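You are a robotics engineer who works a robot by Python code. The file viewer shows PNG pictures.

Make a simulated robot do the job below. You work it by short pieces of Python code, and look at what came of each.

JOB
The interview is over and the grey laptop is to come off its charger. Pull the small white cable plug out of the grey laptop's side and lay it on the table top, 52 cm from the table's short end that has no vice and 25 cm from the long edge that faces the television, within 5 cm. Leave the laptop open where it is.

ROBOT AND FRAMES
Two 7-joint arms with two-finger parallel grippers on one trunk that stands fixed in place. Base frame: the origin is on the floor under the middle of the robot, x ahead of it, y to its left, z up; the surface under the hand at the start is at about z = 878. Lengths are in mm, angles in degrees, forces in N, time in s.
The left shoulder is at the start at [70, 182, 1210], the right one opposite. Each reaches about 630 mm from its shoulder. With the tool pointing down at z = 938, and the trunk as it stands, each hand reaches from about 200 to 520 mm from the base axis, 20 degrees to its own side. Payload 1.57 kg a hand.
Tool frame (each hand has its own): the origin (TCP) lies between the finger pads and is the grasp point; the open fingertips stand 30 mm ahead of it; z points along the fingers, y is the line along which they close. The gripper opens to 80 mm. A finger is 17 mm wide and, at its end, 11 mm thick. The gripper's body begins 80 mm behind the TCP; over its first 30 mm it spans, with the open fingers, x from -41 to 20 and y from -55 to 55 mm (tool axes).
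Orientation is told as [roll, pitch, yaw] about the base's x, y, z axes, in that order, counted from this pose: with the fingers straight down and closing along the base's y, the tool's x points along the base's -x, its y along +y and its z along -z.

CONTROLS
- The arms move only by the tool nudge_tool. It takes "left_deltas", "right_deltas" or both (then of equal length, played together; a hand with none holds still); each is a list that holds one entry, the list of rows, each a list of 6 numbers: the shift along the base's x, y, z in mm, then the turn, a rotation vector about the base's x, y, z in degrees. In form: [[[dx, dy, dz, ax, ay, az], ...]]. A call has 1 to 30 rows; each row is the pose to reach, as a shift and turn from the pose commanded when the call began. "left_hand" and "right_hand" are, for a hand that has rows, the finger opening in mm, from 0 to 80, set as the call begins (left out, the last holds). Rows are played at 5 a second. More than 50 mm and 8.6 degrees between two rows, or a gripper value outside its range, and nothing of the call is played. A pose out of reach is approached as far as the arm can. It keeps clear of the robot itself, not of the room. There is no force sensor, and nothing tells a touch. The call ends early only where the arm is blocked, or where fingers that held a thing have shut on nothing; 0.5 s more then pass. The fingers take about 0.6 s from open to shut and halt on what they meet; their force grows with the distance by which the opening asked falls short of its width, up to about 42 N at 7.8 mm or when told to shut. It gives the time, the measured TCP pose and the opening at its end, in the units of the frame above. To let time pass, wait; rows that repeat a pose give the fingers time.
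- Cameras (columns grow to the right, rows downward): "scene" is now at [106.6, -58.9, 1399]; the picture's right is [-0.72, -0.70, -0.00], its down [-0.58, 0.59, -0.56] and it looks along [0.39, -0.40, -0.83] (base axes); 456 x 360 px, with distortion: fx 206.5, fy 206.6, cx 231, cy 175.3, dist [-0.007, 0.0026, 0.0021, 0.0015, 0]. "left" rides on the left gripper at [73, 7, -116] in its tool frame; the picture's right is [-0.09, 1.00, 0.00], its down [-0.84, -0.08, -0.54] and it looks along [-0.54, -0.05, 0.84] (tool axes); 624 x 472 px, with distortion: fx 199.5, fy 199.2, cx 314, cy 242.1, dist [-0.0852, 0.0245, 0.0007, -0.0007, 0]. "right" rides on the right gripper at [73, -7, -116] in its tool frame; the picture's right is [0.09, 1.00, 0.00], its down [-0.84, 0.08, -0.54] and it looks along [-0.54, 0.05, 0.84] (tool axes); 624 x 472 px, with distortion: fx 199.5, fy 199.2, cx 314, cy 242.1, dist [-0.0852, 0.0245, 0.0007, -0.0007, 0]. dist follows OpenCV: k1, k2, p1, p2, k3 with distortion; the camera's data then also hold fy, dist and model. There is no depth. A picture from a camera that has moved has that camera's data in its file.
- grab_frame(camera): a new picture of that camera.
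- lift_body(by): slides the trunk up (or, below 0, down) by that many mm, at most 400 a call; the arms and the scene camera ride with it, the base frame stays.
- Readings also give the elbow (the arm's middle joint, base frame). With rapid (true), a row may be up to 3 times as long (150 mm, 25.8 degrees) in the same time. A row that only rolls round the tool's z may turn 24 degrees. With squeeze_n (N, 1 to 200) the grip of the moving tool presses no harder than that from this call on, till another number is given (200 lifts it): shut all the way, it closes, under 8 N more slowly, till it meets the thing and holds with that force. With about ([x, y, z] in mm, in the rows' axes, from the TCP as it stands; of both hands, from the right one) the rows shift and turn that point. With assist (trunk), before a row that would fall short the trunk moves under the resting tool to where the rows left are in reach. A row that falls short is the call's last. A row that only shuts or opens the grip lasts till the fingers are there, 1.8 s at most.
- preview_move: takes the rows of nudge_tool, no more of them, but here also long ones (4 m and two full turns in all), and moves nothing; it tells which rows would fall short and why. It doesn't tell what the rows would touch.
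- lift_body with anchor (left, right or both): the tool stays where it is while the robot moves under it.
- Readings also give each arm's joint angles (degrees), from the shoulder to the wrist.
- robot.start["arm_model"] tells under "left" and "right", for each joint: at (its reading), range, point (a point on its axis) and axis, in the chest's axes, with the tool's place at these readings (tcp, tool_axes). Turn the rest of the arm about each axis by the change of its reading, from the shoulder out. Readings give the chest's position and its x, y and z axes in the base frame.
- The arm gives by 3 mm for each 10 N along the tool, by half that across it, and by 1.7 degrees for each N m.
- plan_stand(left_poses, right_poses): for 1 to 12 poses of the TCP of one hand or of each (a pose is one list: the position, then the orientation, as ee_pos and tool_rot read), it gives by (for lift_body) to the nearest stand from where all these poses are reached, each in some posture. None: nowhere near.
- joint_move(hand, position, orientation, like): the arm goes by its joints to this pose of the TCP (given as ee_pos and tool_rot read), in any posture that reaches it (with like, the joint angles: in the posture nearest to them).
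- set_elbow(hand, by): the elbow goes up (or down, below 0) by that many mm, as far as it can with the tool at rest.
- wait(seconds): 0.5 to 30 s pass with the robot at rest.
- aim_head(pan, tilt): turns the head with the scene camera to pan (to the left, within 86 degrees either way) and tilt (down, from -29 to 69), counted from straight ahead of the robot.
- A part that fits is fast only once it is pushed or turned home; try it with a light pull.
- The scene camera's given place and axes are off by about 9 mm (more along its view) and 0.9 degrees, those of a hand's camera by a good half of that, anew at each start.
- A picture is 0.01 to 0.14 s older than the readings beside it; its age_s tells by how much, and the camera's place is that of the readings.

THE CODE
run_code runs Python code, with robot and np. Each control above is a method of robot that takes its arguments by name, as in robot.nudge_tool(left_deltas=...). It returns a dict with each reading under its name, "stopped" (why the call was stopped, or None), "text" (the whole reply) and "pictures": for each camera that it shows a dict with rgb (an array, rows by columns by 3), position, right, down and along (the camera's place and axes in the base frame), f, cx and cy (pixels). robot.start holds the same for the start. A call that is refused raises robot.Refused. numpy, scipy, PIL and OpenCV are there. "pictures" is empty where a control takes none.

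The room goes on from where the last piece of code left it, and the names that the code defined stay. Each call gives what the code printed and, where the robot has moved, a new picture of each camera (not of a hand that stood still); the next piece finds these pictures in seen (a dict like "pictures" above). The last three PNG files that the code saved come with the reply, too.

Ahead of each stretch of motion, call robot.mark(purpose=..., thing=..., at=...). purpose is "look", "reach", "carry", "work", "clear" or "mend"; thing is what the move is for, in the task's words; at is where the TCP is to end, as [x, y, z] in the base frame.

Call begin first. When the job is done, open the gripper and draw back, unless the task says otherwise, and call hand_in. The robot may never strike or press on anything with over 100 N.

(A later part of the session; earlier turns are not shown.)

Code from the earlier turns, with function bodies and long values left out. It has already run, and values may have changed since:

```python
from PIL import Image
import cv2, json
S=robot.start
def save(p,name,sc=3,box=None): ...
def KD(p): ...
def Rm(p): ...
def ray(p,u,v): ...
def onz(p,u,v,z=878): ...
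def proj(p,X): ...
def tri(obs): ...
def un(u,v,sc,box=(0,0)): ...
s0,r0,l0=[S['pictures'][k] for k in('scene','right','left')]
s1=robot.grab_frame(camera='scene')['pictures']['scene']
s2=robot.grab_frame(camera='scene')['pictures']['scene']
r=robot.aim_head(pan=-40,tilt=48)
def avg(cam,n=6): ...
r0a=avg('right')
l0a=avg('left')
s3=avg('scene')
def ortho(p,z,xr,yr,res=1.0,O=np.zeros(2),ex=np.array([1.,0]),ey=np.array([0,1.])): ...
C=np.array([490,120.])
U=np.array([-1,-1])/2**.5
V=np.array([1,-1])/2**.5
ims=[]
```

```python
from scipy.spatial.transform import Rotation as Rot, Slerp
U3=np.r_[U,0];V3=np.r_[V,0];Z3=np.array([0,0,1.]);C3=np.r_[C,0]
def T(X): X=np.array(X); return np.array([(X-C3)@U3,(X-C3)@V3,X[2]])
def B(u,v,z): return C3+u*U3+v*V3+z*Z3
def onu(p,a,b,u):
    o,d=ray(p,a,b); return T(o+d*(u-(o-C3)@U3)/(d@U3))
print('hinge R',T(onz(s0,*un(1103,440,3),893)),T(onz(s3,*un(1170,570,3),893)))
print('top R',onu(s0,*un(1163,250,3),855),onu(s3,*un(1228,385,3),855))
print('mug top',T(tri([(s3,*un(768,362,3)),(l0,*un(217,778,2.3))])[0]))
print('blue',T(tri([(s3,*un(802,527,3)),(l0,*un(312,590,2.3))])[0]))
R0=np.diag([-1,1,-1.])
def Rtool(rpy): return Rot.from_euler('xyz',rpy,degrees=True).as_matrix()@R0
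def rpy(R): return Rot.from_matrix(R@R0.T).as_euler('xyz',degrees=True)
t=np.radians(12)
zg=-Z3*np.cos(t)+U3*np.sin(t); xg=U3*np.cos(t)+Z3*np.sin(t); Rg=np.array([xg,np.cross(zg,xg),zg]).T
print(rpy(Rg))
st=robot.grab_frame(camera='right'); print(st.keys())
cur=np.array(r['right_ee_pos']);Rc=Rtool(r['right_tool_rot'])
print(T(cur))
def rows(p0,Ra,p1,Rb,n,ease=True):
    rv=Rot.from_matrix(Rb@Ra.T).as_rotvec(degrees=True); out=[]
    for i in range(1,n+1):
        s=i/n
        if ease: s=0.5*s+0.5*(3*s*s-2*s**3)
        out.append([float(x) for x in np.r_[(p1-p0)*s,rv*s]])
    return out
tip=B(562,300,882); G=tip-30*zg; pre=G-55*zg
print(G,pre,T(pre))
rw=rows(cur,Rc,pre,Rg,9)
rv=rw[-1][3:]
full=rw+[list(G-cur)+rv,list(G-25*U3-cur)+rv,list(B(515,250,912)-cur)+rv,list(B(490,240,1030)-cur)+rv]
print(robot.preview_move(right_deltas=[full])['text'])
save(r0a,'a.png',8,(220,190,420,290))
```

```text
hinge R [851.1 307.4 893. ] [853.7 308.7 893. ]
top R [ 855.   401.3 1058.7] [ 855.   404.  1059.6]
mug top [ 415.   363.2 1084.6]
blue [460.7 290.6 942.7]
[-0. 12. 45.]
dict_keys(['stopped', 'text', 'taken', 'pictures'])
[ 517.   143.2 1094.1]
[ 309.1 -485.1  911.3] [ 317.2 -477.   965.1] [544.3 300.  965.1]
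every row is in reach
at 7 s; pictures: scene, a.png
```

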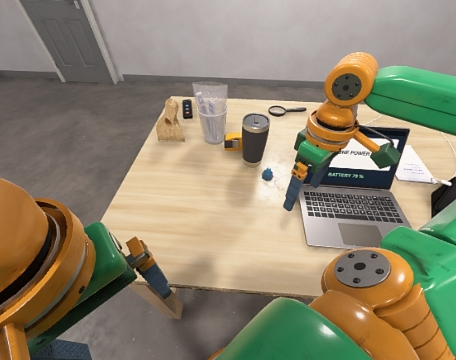

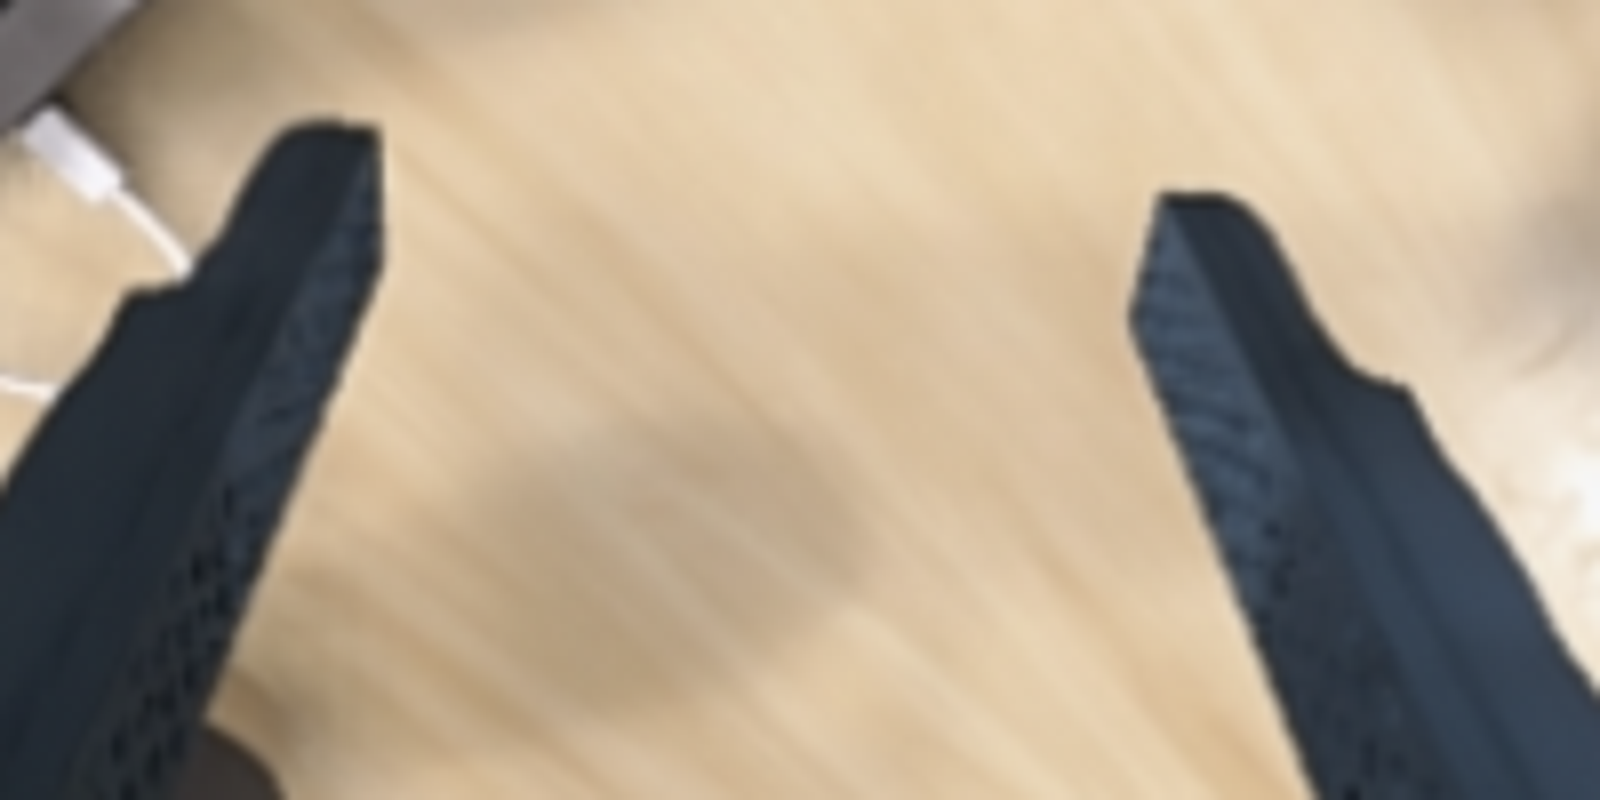

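```python
def toolpts(res,P): return np.array(res['right_ee_pos'])+np.array(P)@Rtool(res['right_tool_rot']).T
res0=r
fp=[[8.5,-40,30],[-8.5,-40,30],[8.5,40,30],[-8.5,40,30]]
print(proj(r0a,toolpts(r,fp)))
f0=np.array([un(*q,8,(220,190)) for q in [(378,130),(384,268),(1162,195),(1130,318)]]);print(f0)
robot.mark(purpose="reach",thing="small white cable plug",at=[float(x) for x in pre])
res1=robot.nudge_tool(right_deltas=[rw],right_hand=32)
print(res1['text'])
r1=avg('right'); s4=avg('scene'); l1=avg('left')
save(r1,'r1.png',2.3); save(r1,'a.png',10,(250,150,380,270)); save(s4,'s4.png',3)
```

```text
[[266.1 208.1]
 [266.7 226.8]
 [365.2 216.6]
 [360.7 234.5]]
[[266.8 205.8]
 [267.6 223.1]
 [364.8 213.9]
 [360.8 229.3]]
time: 9.5
left_ee_pos: [228.0, -2.3, 1160.4]
left_tool_rot: [0.1, 0.1, 0.1]
left_grip_width: 80.0
left_joint angles: [121.2, 9.6, -75.1, 106.2, -54.5, 98.6, -76.5]
left_elbow: [255.3, 195.8, 1327.8]
right_ee_pos: [316.4, -476.0, 967.7]
right_tool_rot: [-0.2, 12.0, 44.8]
right_grip_width: 32.5
right_joint angles: [44.9, 66.2, -29.4, 63.9, 56.4, -104.0, -60.0]
right_elbow: [152.6, -377.1, 1153.6]
right joints allow a turn about the tool's z of: [240.0, -110.0]
trunk travel left (down, up): [-847.0, 93.0]
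chest position: [3.2, -3.1, 1209.6]
chest axes: [[1.0, 0.0, -0.0022], [0.0, 1.0, 0.0022], [0.0022, -0.0022, 1.0]]
head pan, tilt: [-40.0, 48.0]
at 10 s; pictures: scene, right, r1.png, a.png, s4.png
```

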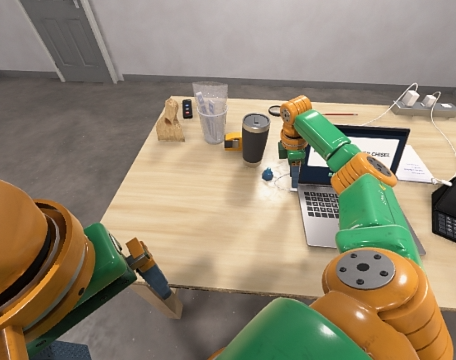

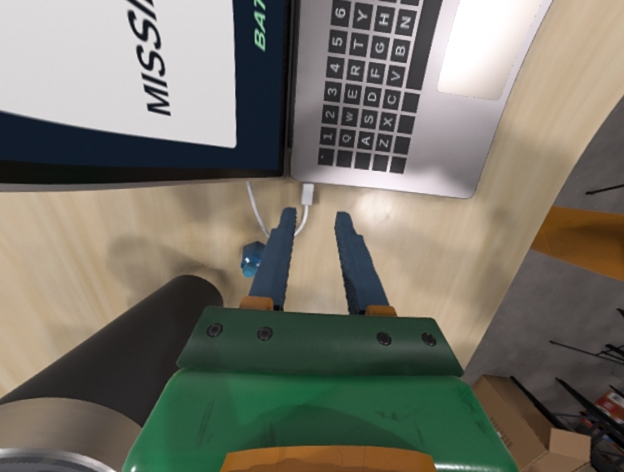

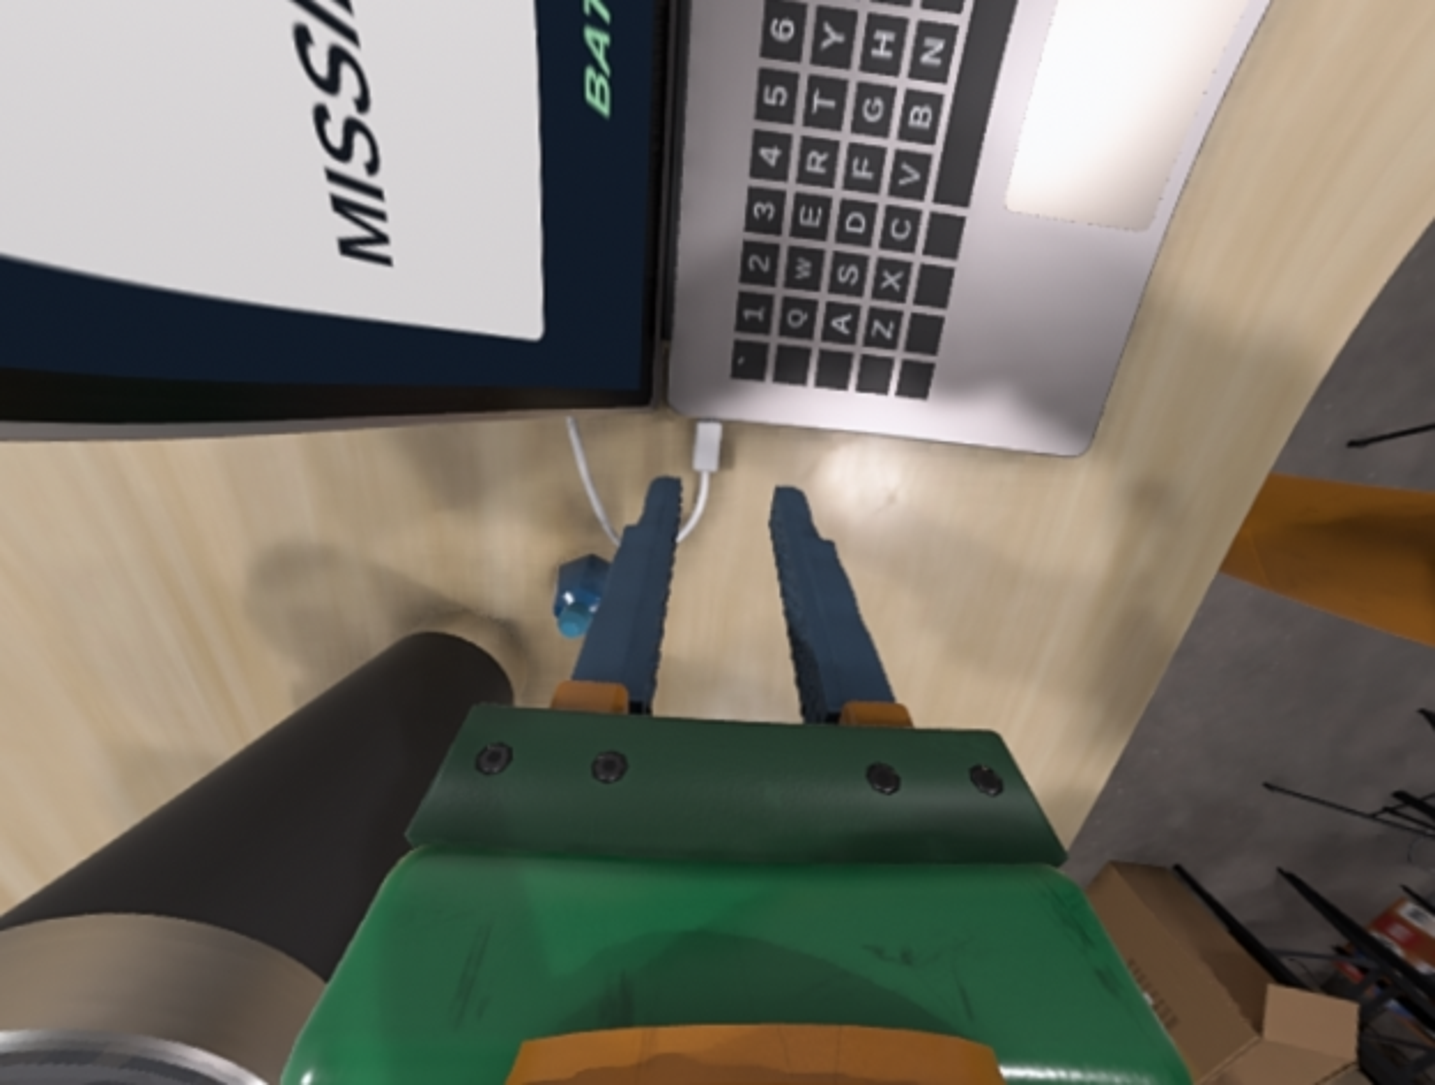

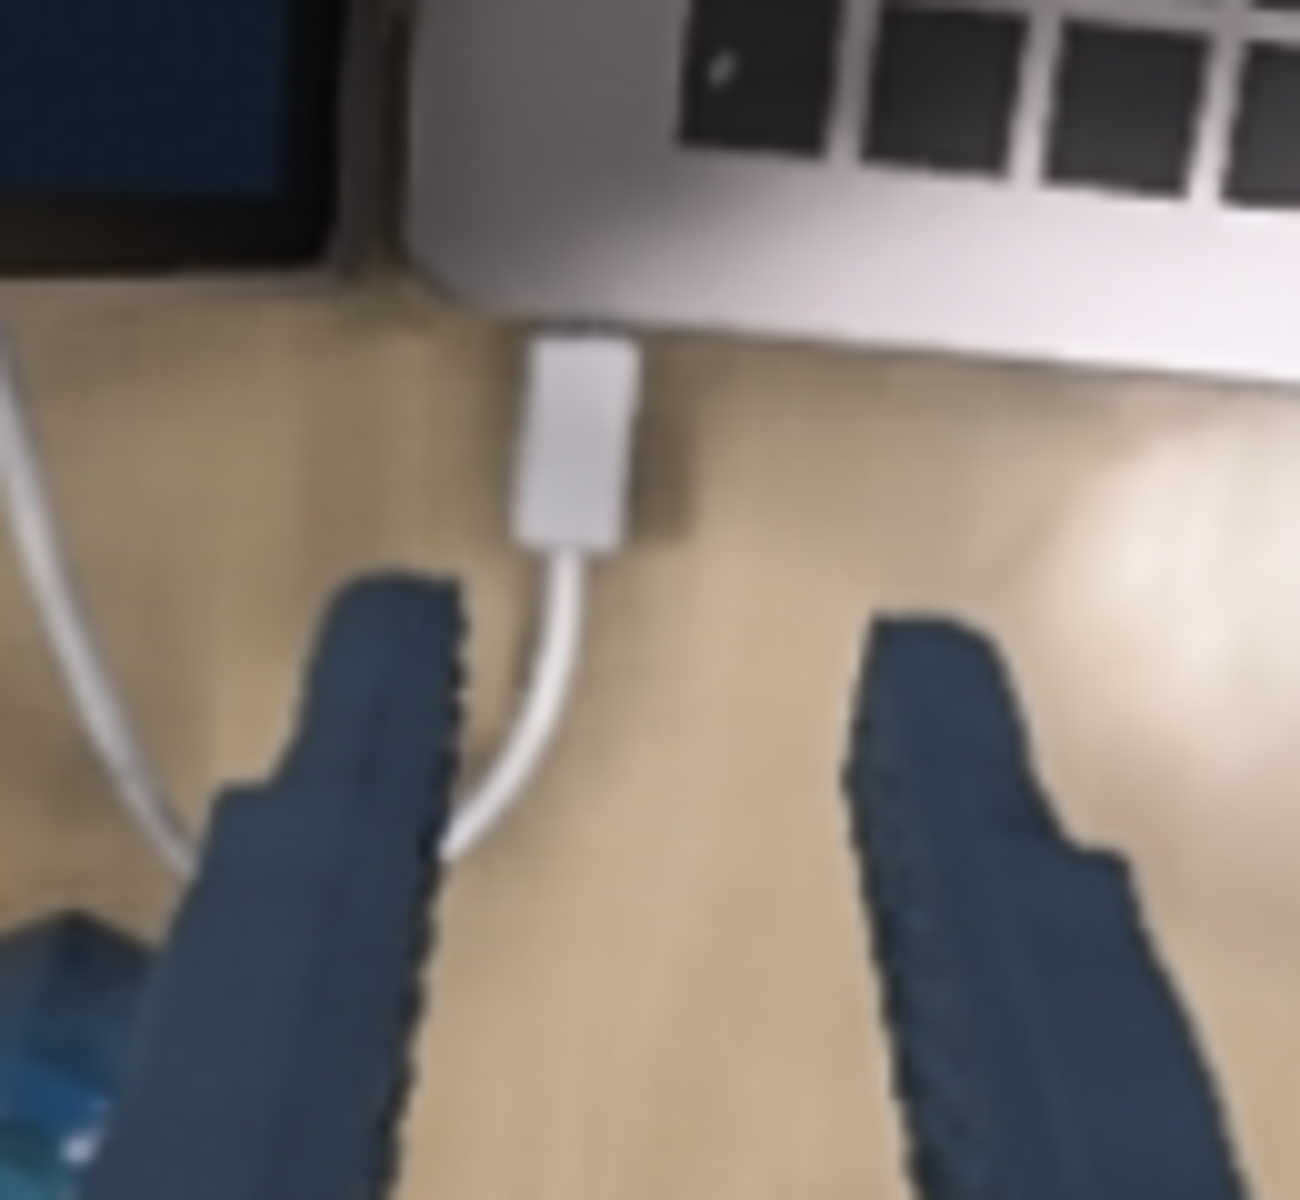

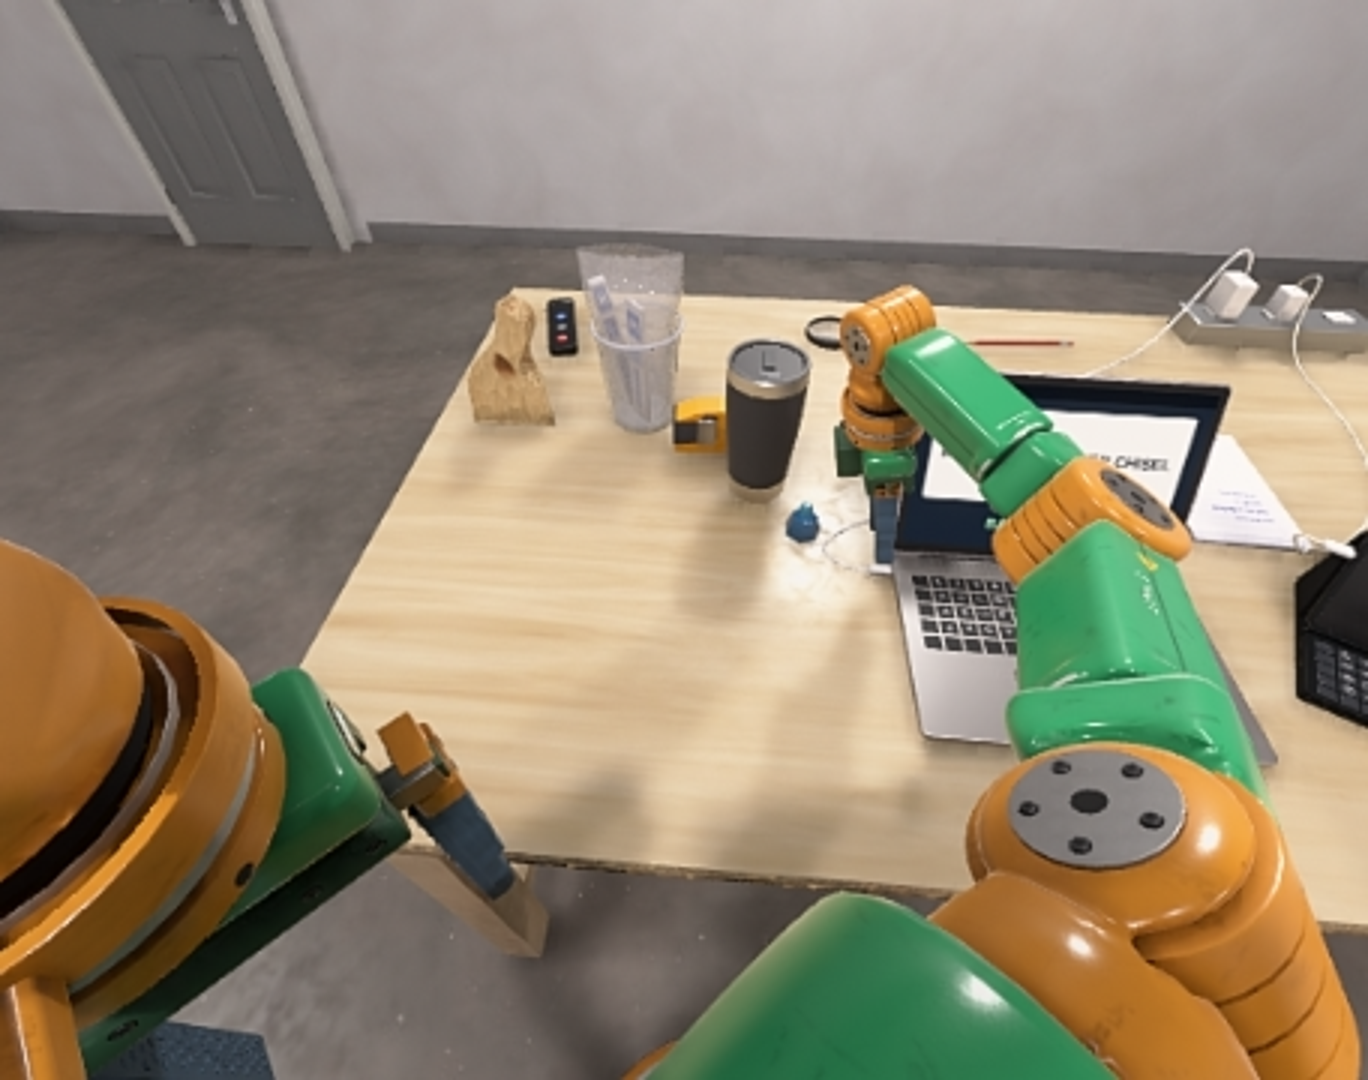

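```python
from scipy.optimize import least_squares
f1=np.array([un(*q,10,(250,150)) for q in [(461,580),(873,616),(843,780)]])
fp1=[[8.5,-16.25,30],[8.5,16.25,30],[-8.5,16.25,30]]
print(proj(r1,toolpts(res1,fp1)),f1)
pl0=[un(*q,10,(180,170)) for q in [(424,366),(461,333),(522,454),(556,418)]]
pl1=[un(*q,10,(250,150)) for q in [(532,335),(640,342),(514,545),(620,553)]]
for a,b in zip(pl0,pl1):
    X,e=tri([(r0a,*a),(r1,*b)]); print(T(X),e)
zk=893;res_=0.5;xr=(560,780);yr=(100,330)
oa=ortho(r0a,zk,xr,yr,res_,C,U,V); ob=ortho(r1,zk,xr,yr,res_,C,U,V)
Image.fromarray(np.hstack([oa,ob])).resize((1760,920)).save('o.png')
def matches(pa,pb,z,us,vs,h=26,sr=24):
    oa=cv2.cvtColor(ortho(pa,z,xr,yr,res_,C,U,V),cv2.COLOR_RGB2GRAY).astype('float32'); ob=cv2.cvtColor(ortho(pb,z,xr,yr,res_,C,U,V),cv2.COLOR_RGB2GRAY).astype('float32')
    oa=cv2.GaussianBlur(oa,(0,0),1.5);ob=cv2.GaussianBlur(ob,(0,0),1.5)
    out=[]
    for u in us:
        for v in vs:
            i=int((u-xr[0])/res_);j=int((yr[1]-v)/res_)
            m=cv2.matchTemplate(ob[j-h-sr:j+h+sr,i-h-sr:i+h+sr],oa[j-h:j+h,i-h:i+h],cv2.TM_CCOEFF_NORMED)
            _,mx,_,(x,y)=cv2.minMaxLoc(m)
            if 0<x<2*sr and 0<y<2*sr and mx>0.8:
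                dx=x-sr+0.5*(m[y,x-1]-m[y,x+1])/(m[y,x-1]-2*m[y,x]+m[y,x+1]); dy=y-sr+0.5*(m[y-1,x]-m[y+1,x])/(m[y-1,x]-2*m[y,x]+m[y+1,x])
                out.append((proj(pa,B(u,v,z))[0],proj(pb,B(u+dx*res_,v-dy*res_,z))[0],u,v,dx*res_,-dy*res_,mx))
    return out
M=matches(r0a,r1,zk,range(600,720,22),range(215,290,22),sr=16)
for m in M:
    X,e=tri([(r0a,*m[0]),(r1,*m[1])]); print(np.array(m[2:]),T(X),round(e[0],1))
```

```text
[[294.1 211.8]
 [335.  215.3]
 [332.1 233.7]] [[295.6 207.6]
 [336.9 211.2]
 [333.9 227.6]]
[576.  311.8 877.5] [0.574520945775267, 0.5745209457751261]
[575.9 300.5 878.9] [1.009117832019913, 1.0091178320197869]
[553.3 312.3 876.8] [0.7403393414255228, 0.7403393414256488]
[553.7 300.7 878.4] [0.6379102206986242, 0.6379102206984865]
[600.  281.    2.2   7.3   0.8] [601.8 287.4 881.9] 1.0
[622.  259.    1.6   7.5   0.9] [624.4 264.5 882.4] 0.8
[622.  281.    1.6   7.    1. ] [624.4 287.1 882.6] 0.8
[644.  237.    1.    7.7   0.9] [646.9 241.6 882.8] 0.7
[644.  259.    1.1   7.3   0.9] [647.  264.4 882.8] 0.8
[644.  281.    1.1   6.7   0.9] [646.8 286.9 883.2] 0.7
[666.  237.    0.7   7.5   0.9] [669.5 241.6 883.1] 0.7
[666.  259.    0.7   7.1   0.9] [669.5 264.2 883.2] 0.7
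[666.  281.    0.7   6.6   0.9] [669.4 286.7 883.6] 0.7
[688.  237.    0.1   7.4   1. ] [692.1 241.5 883.3] 0.6
[688.  259.    0.1   7.    0.9] [692.  264.1 883.4] 0.6
[688.  281.    0.2   6.5   0.9] [691.9 286.6 883.7] 0.6
[710.  215.   -0.2   7.7   1. ] [714.7 218.8 883.3] 0.6
[710.  237.   -0.4   7.2   1. ] [714.5 241.4 883.6] 0.5
[710.  259.   -0.3   6.8   0.9] [714.5 264.  883.7] 0.5
at 10 s; pictures: o.png
```

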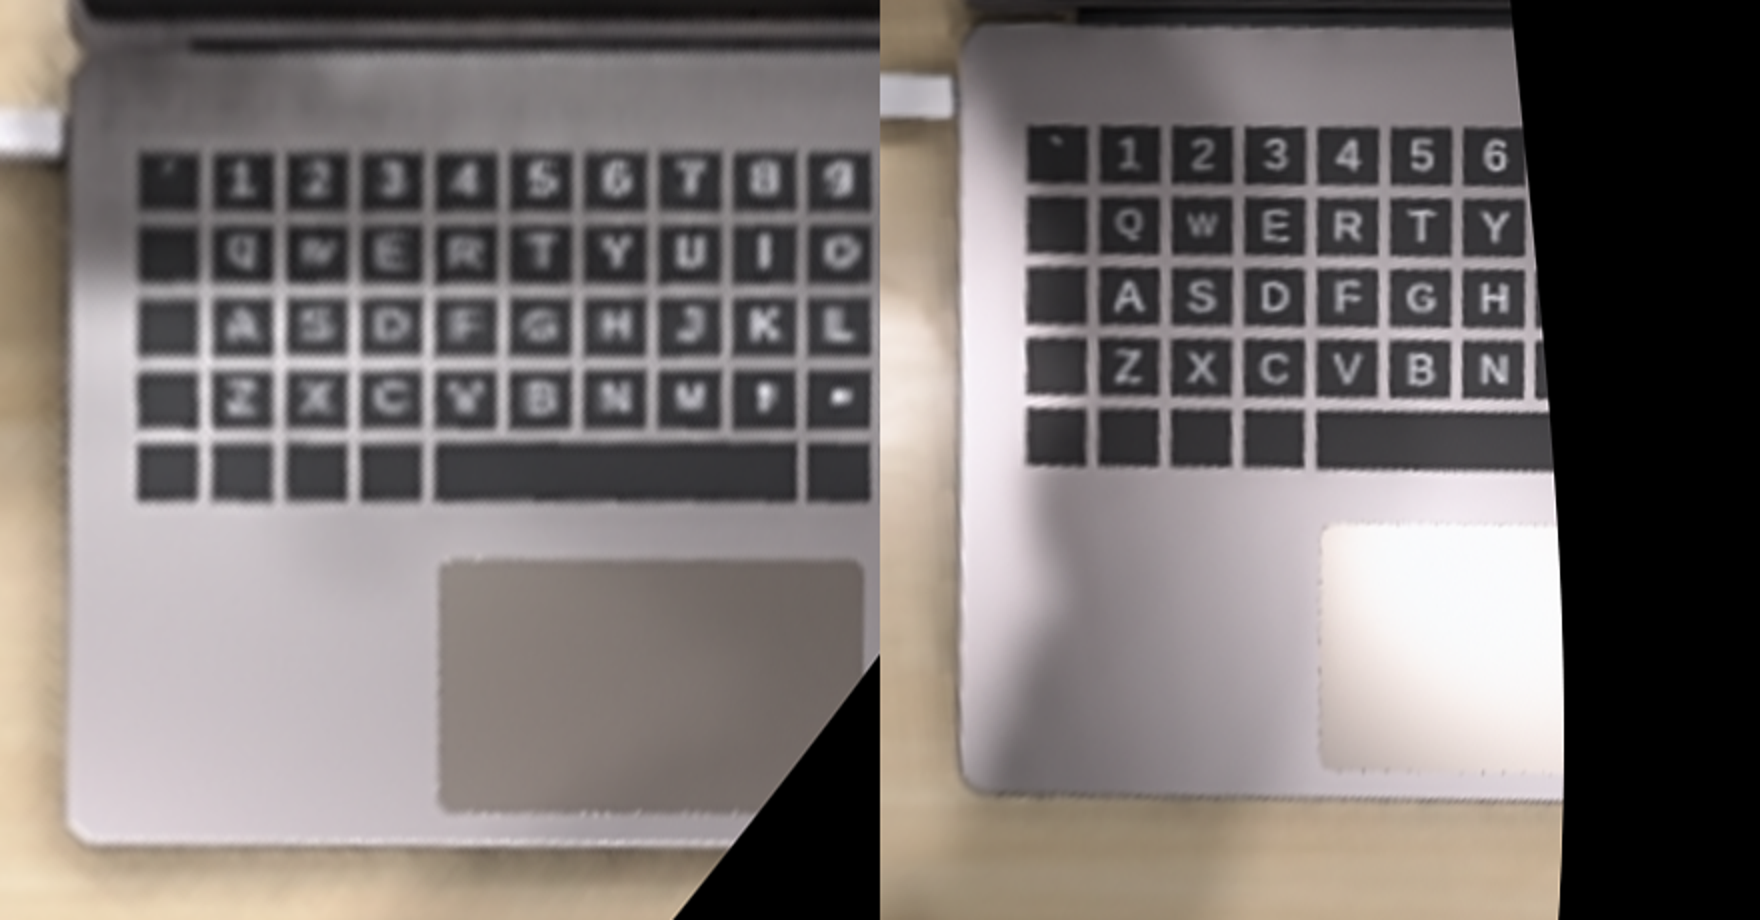

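```python
def corr(p,res,h,dp=None):
    Rt=Rtool(res['right_tool_rot']); q=dict(p)
    Rw=Rot.from_rotvec(Rt@h[3:],degrees=True).as_matrix()@Rm(p); pos=np.array(p['position'])+Rt@h[:3]
    if dp is not None:
        pos=pos+dp[:3]; Rw=Rot.from_rotvec(dp[3:],degrees=True).as_matrix()@Rw
    q['position']=pos;q['right'],q['down'],q['along']=Rw.T; return q
# table near-edge pixels
from scipy.ndimage import map_coordinates, gaussian_filter1d
def edgepts(p,pts,dirv,span=25,ch=None):
    g=np.asarray(p['rgb'],float); g=g[...,0]+g[...,1]-0.5*g[...,2] if ch is None else g[...,ch]; out=[]
    for X in pts:
        s=np.arange(-span,span,0.25); px=proj(p,X+s[:,None]*dirv)
        pr=map_coordinates(g,[px[:,1],px[:,0]],order=3); d=np.abs(gaussian_filter1d(pr,4,order=1)); out.append(px[np.argmax(d)])
    return np.array(out)
e0=edgepts(r0a,[B(u,3,878) for u in (40,120,200,280,360,440,620,640)],V3)
e1=edgepts(r1,[B(u,3,878) for u in (330,380,430,470,600,630,660)],V3)
print([T(onz(r0a,*q))[:2] for q in e0]);print([T(onz(r1,*q))[:2] for q in e1])
# wood grain height sweep
def sweep(pa,pb,ur,vr,zs):
    o=[]
    for z in zs:
        pr=[]
        for p in (pa,pb):
            a=ortho(p,z,ur,vr,0.5,C,U,V).astype(float); a=np.log(a[...,2]+1).mean(1); pr.append(gaussian_filter1d(a,2.5)-gaussian_filter1d(a,12))
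        o.append(np.corrcoef(*pr)[0,1])
    return zs[int(np.argmax(o))],round(max(o),2)
zs=np.arange(855,890,0.5)
for ur,vr in [((590,660),(15,105)),((500,560),(15,140)),((450,560),(130,240))]: print(ur,vr,sweep(r0a,r1,ur,vr,zs))
def resid(x,show=False):
    h=x[:6];dp=x[6:12];zk,zp,zt,v0,sl,fw,fg=x[12:19]
    a=corr(r0a,res0,h);b=corr(r1,res1,h);a2=corr(r0a,res0,h,dp)
    R=[h[:3]/3.5,h[3:]/0.35,dp[:3]/0.5,dp[3:]/0.12,[(fw-8.5)/1,fg/0.5]]
    for m in M: R.append((proj(a2,onz(b,*m[1],zk))[0]-m[0])/0.25)
    for p,q in zip(pl0,pl1): R.append((proj(a2,onz(b,*q,zp))[0]-p)/0.7)
    for cam,E in((a2,e0),(b,e1)):
        for q in E: t_=T(onz(cam,*q,zt)); R.append([(t_[1]-v0-sl*t_[0]/1000)/1.0])
    for cam,rs,F,f in((a,res0,fp,f0),(b,res1,fp1,f1)):
        F=np.array(F,float);F[:,0]=np.sign(F[:,0])*fw;F[:,1]+=np.sign(F[:,1])*fg
        R.append(((proj(cam,toolpts(rs,F))-f)/0.6).ravel())
    return np.concatenate([np.ravel(q) for q in R])
x0=np.r_[np.zeros(12),885,880,872,0,0,8.5,0]
sol=least_squares(resid,x0,loss='soft_l1');x=sol.x
np.set_printoptions(precision=2)
print(x,sol.cost);print(np.sqrt(np.diag(np.linalg.inv(sol.jac.T@sol.jac))))
h=x[:6];b=corr(r1,res1,h)
for q in pl1: print(T(onz(b,*q,x[13])))
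```

```text
[array([40. ,  3.8]), array([120.,   4.]), array([200.,   4.]), array([280. ,   4.8]), array([360. ,   4.5]), array([440.,   5.]), array([620. ,   5.5]), array([640. , -15.3])]
[array([330. ,  17.5]), array([380. ,  17.3]), array([430. ,  16.8]), array([470. ,  16.8]), array([600. ,  15.5]), array([630.,  15.]), array([660.,  15.])]
(590, 660) (15, 105) (np.float64(870.0), np.float64(0.9))
(500, 560) (15, 140) (np.float64(869.0), np.float64(0.89))
(450, 560) (130, 240) (np.float64(863.0), np.float64(0.59))
[ -0.58  -1.31  -3.87  -0.42  -0.39   0.31  -0.12  -0.01  -0.18   0.03
   0.04  -0.1  886.7  883.22 874.17   5.54  -4.06   7.95   0.36] 32.32421209799391
[1.3  0.71 2.23 0.23 0.2  0.32 0.51 0.49 0.53 0.12 0.11 0.12 2.04 2.39
 2.7  2.79 5.1  0.38 0.5 ]
[573.87 311.79 883.22]
[574.03 300.48 883.22]
[551.63 312.35 883.22]
[551.63 300.87 883.22]
at 10 s; pictures: none, as the robot has not moved
```

```python
e0=e0[:-1]
sol=least_squares(resid,x0,loss='soft_l1');x=sol.x;print(x,sol.cost)
h=x[:6];b=corr(r1,res1,h)
for q in pl1: print(T(onz(b,*q,x[13])))
cmd=pre.copy()
tip=B(561.5,306.3,878); G=tip-30*zg; mid=G-17*zg
print(T(res1['right_ee_pos']),T(pre),T(mid))
robot.mark(purpose="reach",thing="small white cable plug",at=[float(x) for x in G])
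res2=robot.nudge_tool(right_deltas=[rows(cmd,Rg,mid,Rg,4)],right_hand=26); cmd=mid.copy()
print(res2['text'],T(res2['right_ee_pos']))
r2=avg('right'); s5=avg('scene')
save(r2,'a.png',10,(250,150,380,270)); save(s5,'s4.png',10,(250,140,340,220))
```

```text
[ -0.4   -1.29  -3.96  -0.41  -0.43   0.31  -0.12   0.02  -0.18   0.04
   0.05  -0.11 886.64 883.23 874.74   5.35  -2.46   7.96   0.39] 12.755534315374678
[573.87 311.81 883.23]
[574.03 300.49 883.23]
[551.61 312.37 883.23]
[551.61 300.87 883.23]
[544.19 298.68 967.7 ] [544.33 300.   965.14] [551.73 306.3  923.97]
time: 10.7
left_ee_pos: [228.1, -2.3, 1160.4]
left_tool_rot: [0.1, 0.1, 0.1]
left_grip_width: 80.0
left_joint angles: [121.2, 9.6, -75.1, 106.2, -54.5, 98.5, -76.5]
left_elbow: [255.3, 195.8, 1327.8]
right_ee_pos: [315.2, -488.0, 925.0]
right_tool_rot: [0.1, 11.9, 44.9]
right_grip_width: 26.2
right_joint angles: [42.0, 62.6, -30.7, 55.1, 54.6, -95.2, -63.8]
right_elbow: [154.6, -368.9, 1140.7]
right joints allow a turn about the tool's z of: [270.0, -110.0]
trunk travel left (down, up): [-847.0, 93.0]
chest position: [3.2, -3.2, 1209.6]
chest axes: [[1.0, 0.0, -0.0023], [0.0, 1.0, 0.0022], [0.0023, -0.0022, 1.0]]
head pan, tilt: [-40.0, 48.0] [553.52 306.32 925.  ]
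at 11 s; pictures: scene, right, a.png, s4.png
```

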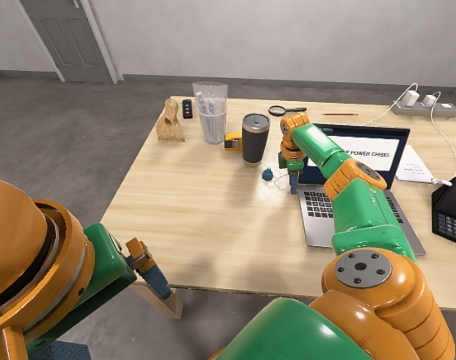

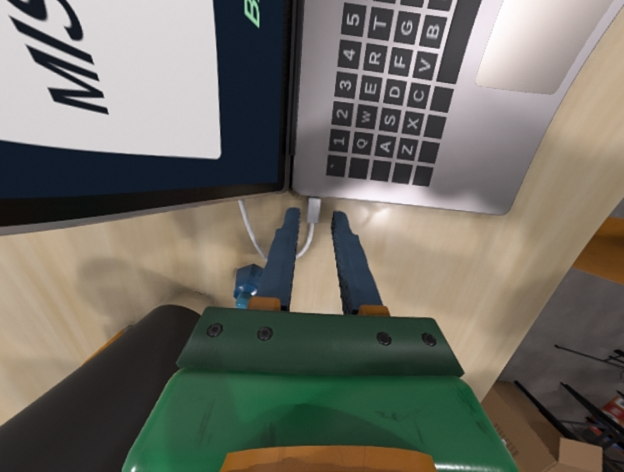

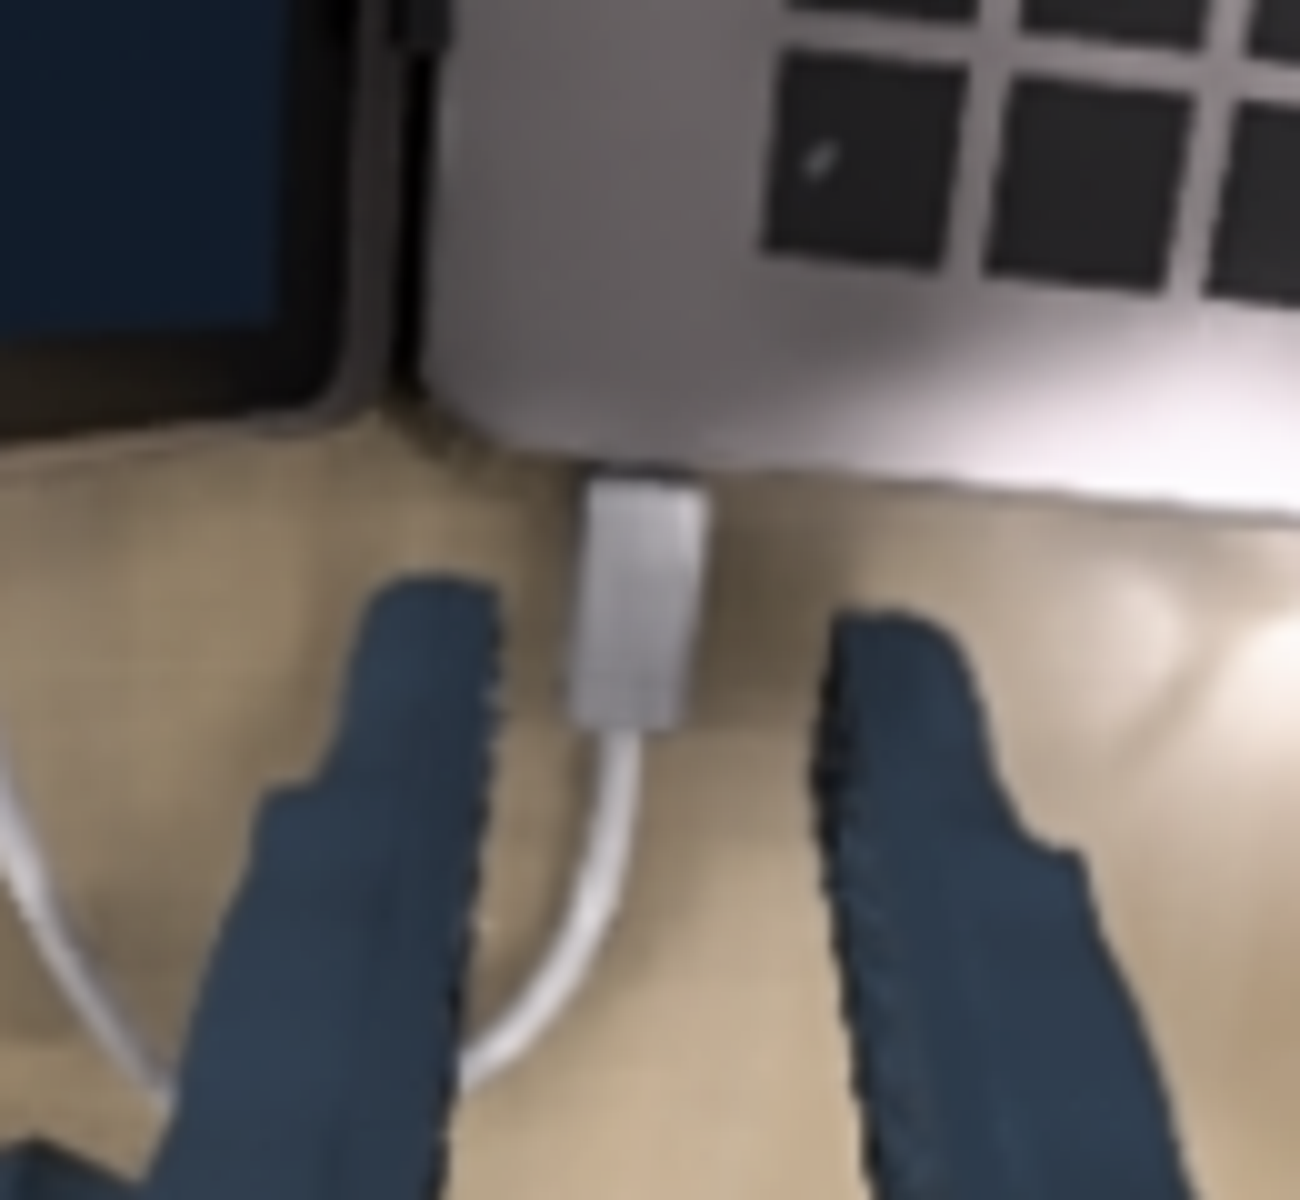

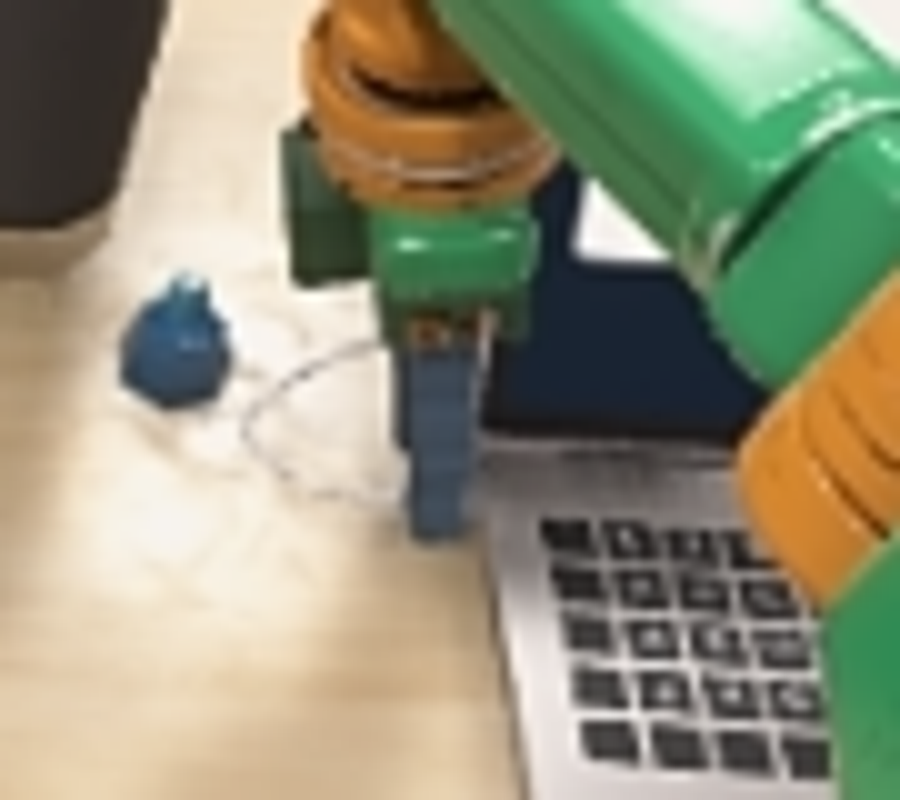

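```python
c0,c1,c2=corr(r0a,res0,h),corr(r1,res1,h),corr(r2,res2,h)
pl2=[un(*q,10,(250,150)) for q in [(588,478),(710,486),(570,727),(686,733)]]
for a,b,c in zip(pl0,pl1,pl2):
    X,e=tri([(c0,*a),(c1,*b),(c2,*c)]); print(T(X),np.array(e),T(onz(c2,*c,883.2)))
for pa in (c0,c1):
    M2=matches(pa,c2,886.6,range(604,700,22),range(225,295,22),sr=12)
    Z=np.array([T(tri([(pa,*m[0]),(c2,*m[1])])[0]) for m in M2]);print(len(Z),Z[:,2].mean(),Z[:,2].std(),np.mean([m[4:6] for m in M2],0))
    for ur,vr in [((590,660),(15,105)),((500,560),(15,140))]: print(ur,vr,sweep(pa,c2,ur,vr,zs))
print([T(q) for q in toolpts(res2,[[8.5,-13,30],[-8.5,-13,30],[8.5,13,30],[-8.5,13,30]])])
ims=[]
for p in (c1,c2):
    im=ortho(p,876,(380,620),(200,460),1/3,C,U,V).copy()
    for a in range(400,620,50): cv2.line(im,((a-380)*3,0),((a-380)*3,im.shape[0]),(255,0,0),1)
    for b in range(250,460,50): cv2.line(im,(0,(460-b)*3),(im.shape[1],(460-b)*3),(255,0,0),1)
    ims.append(im)
Image.fromarray(np.hstack(ims)).save('o.png')
```

```text
[573.83 311.35 884.4 ] [0.09 0.45 0.41] [573.59 310.93 883.2 ]
[573.78 300.57 884.92] [0.61 0.39 0.22] [573.74 300.41 883.2 ]
[551.54 311.66 884.47] [0.43 0.74 0.74] [551.31 310.92 883.2 ]
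[551.82 300.79 884.89] [0.29 0.16 0.26] [551.54 300.49 883.2 ]
20 887.531241322967 0.2622255720657368 [-0.   -0.76]
(590, 660) (15, 105) (np.float64(871.5), np.float64(0.33))
(500, 560) (15, 140) (np.float64(876.0), np.float64(0.93))
20 886.107345360032 3.1729090925969525 [-0.46  0.02]
(590, 660) (15, 105) (np.float64(886.5), np.float64(0.45))
(500, 560) (15, 140) (np.float64(876.5), np.float64(0.94))
[array([568.05, 319.24, 897.38]), array([551.42, 319.27, 893.87]), array([568.  , 293.24, 897.42]), array([551.36, 293.27, 893.91])]
at 11 s; pictures: o.png
```

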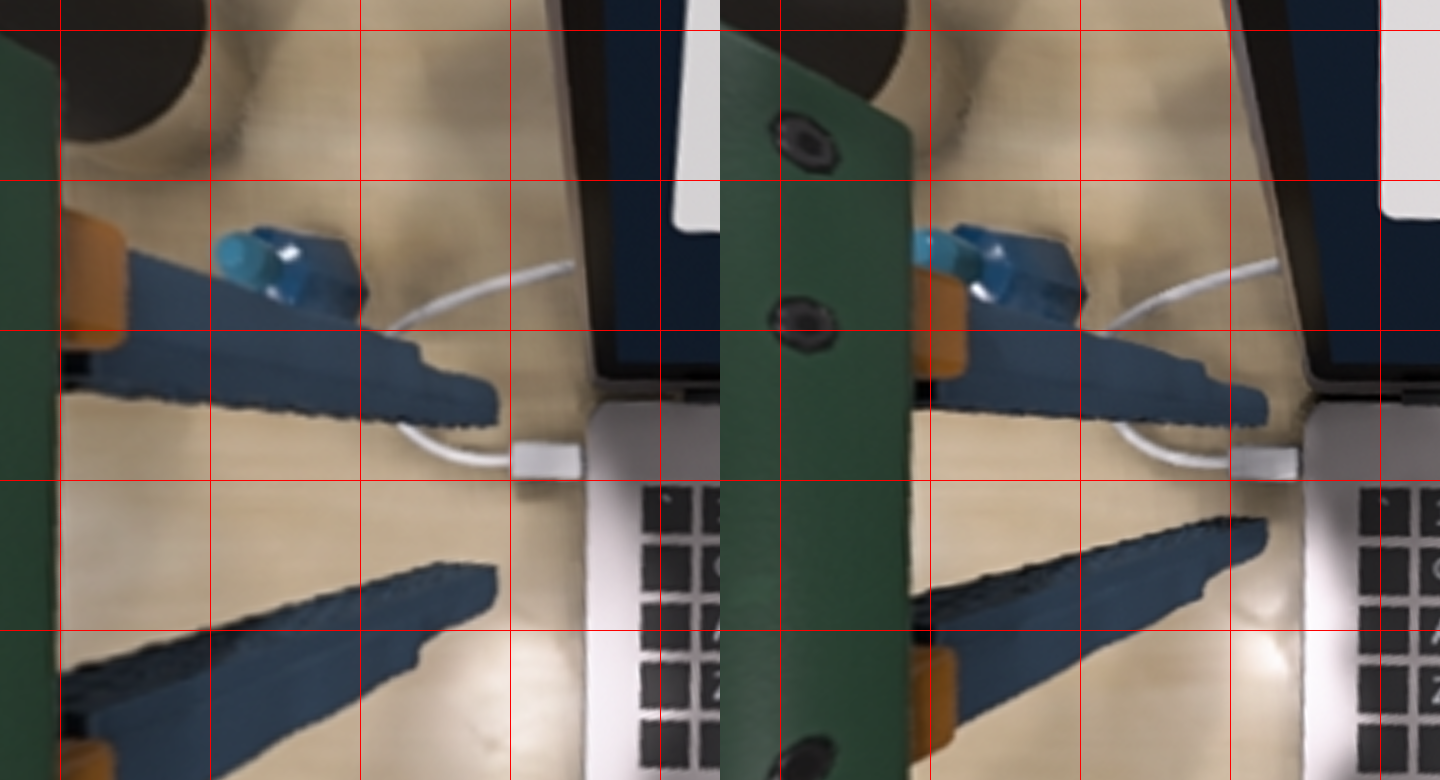

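```python
G=cmd+2.6*U3-0.3*V3-16.3*Z3
robot.mark(purpose="reach",thing="small white cable plug",at=[float(x) for x in G])
res3=robot.nudge_tool(right_deltas=[rows(cmd,Rg,G,Rg,3)]); cmd=G.copy()
print(res3['stopped'],T(res3['right_ee_pos']),res3['right_tool_rot'])
print([T(q) for q in toolpts(res3,[[8.5,0,30],[-8.5,0,30]])])
r3=avg('right',3)
if not res3['stopped']:
    res4=robot.nudge_tool(right_deltas=[[[0,0,0,0,0,0]]],right_hand=0)
    print(res4['stopped'],T(res4['right_ee_pos']),res4['right_tool_rot'],res4['right_grip_width'])
    r4=avg('right'); save(r4,'b.png',10,(250,150,380,270))
save(r3,'a.png',10,(250,150,380,270))
```

```text
None [554.65 305.33 909.9 ] [-0.1, 12.0, 44.8]
[array([569.21, 305.33, 882.32]), array([552.58, 305.39, 878.79])]
None [554.65 305.47 909.9 ] [0.0, 12.0, 44.8] 10.5
at 12 s; pictures: scene, right, b.png, a.png
```

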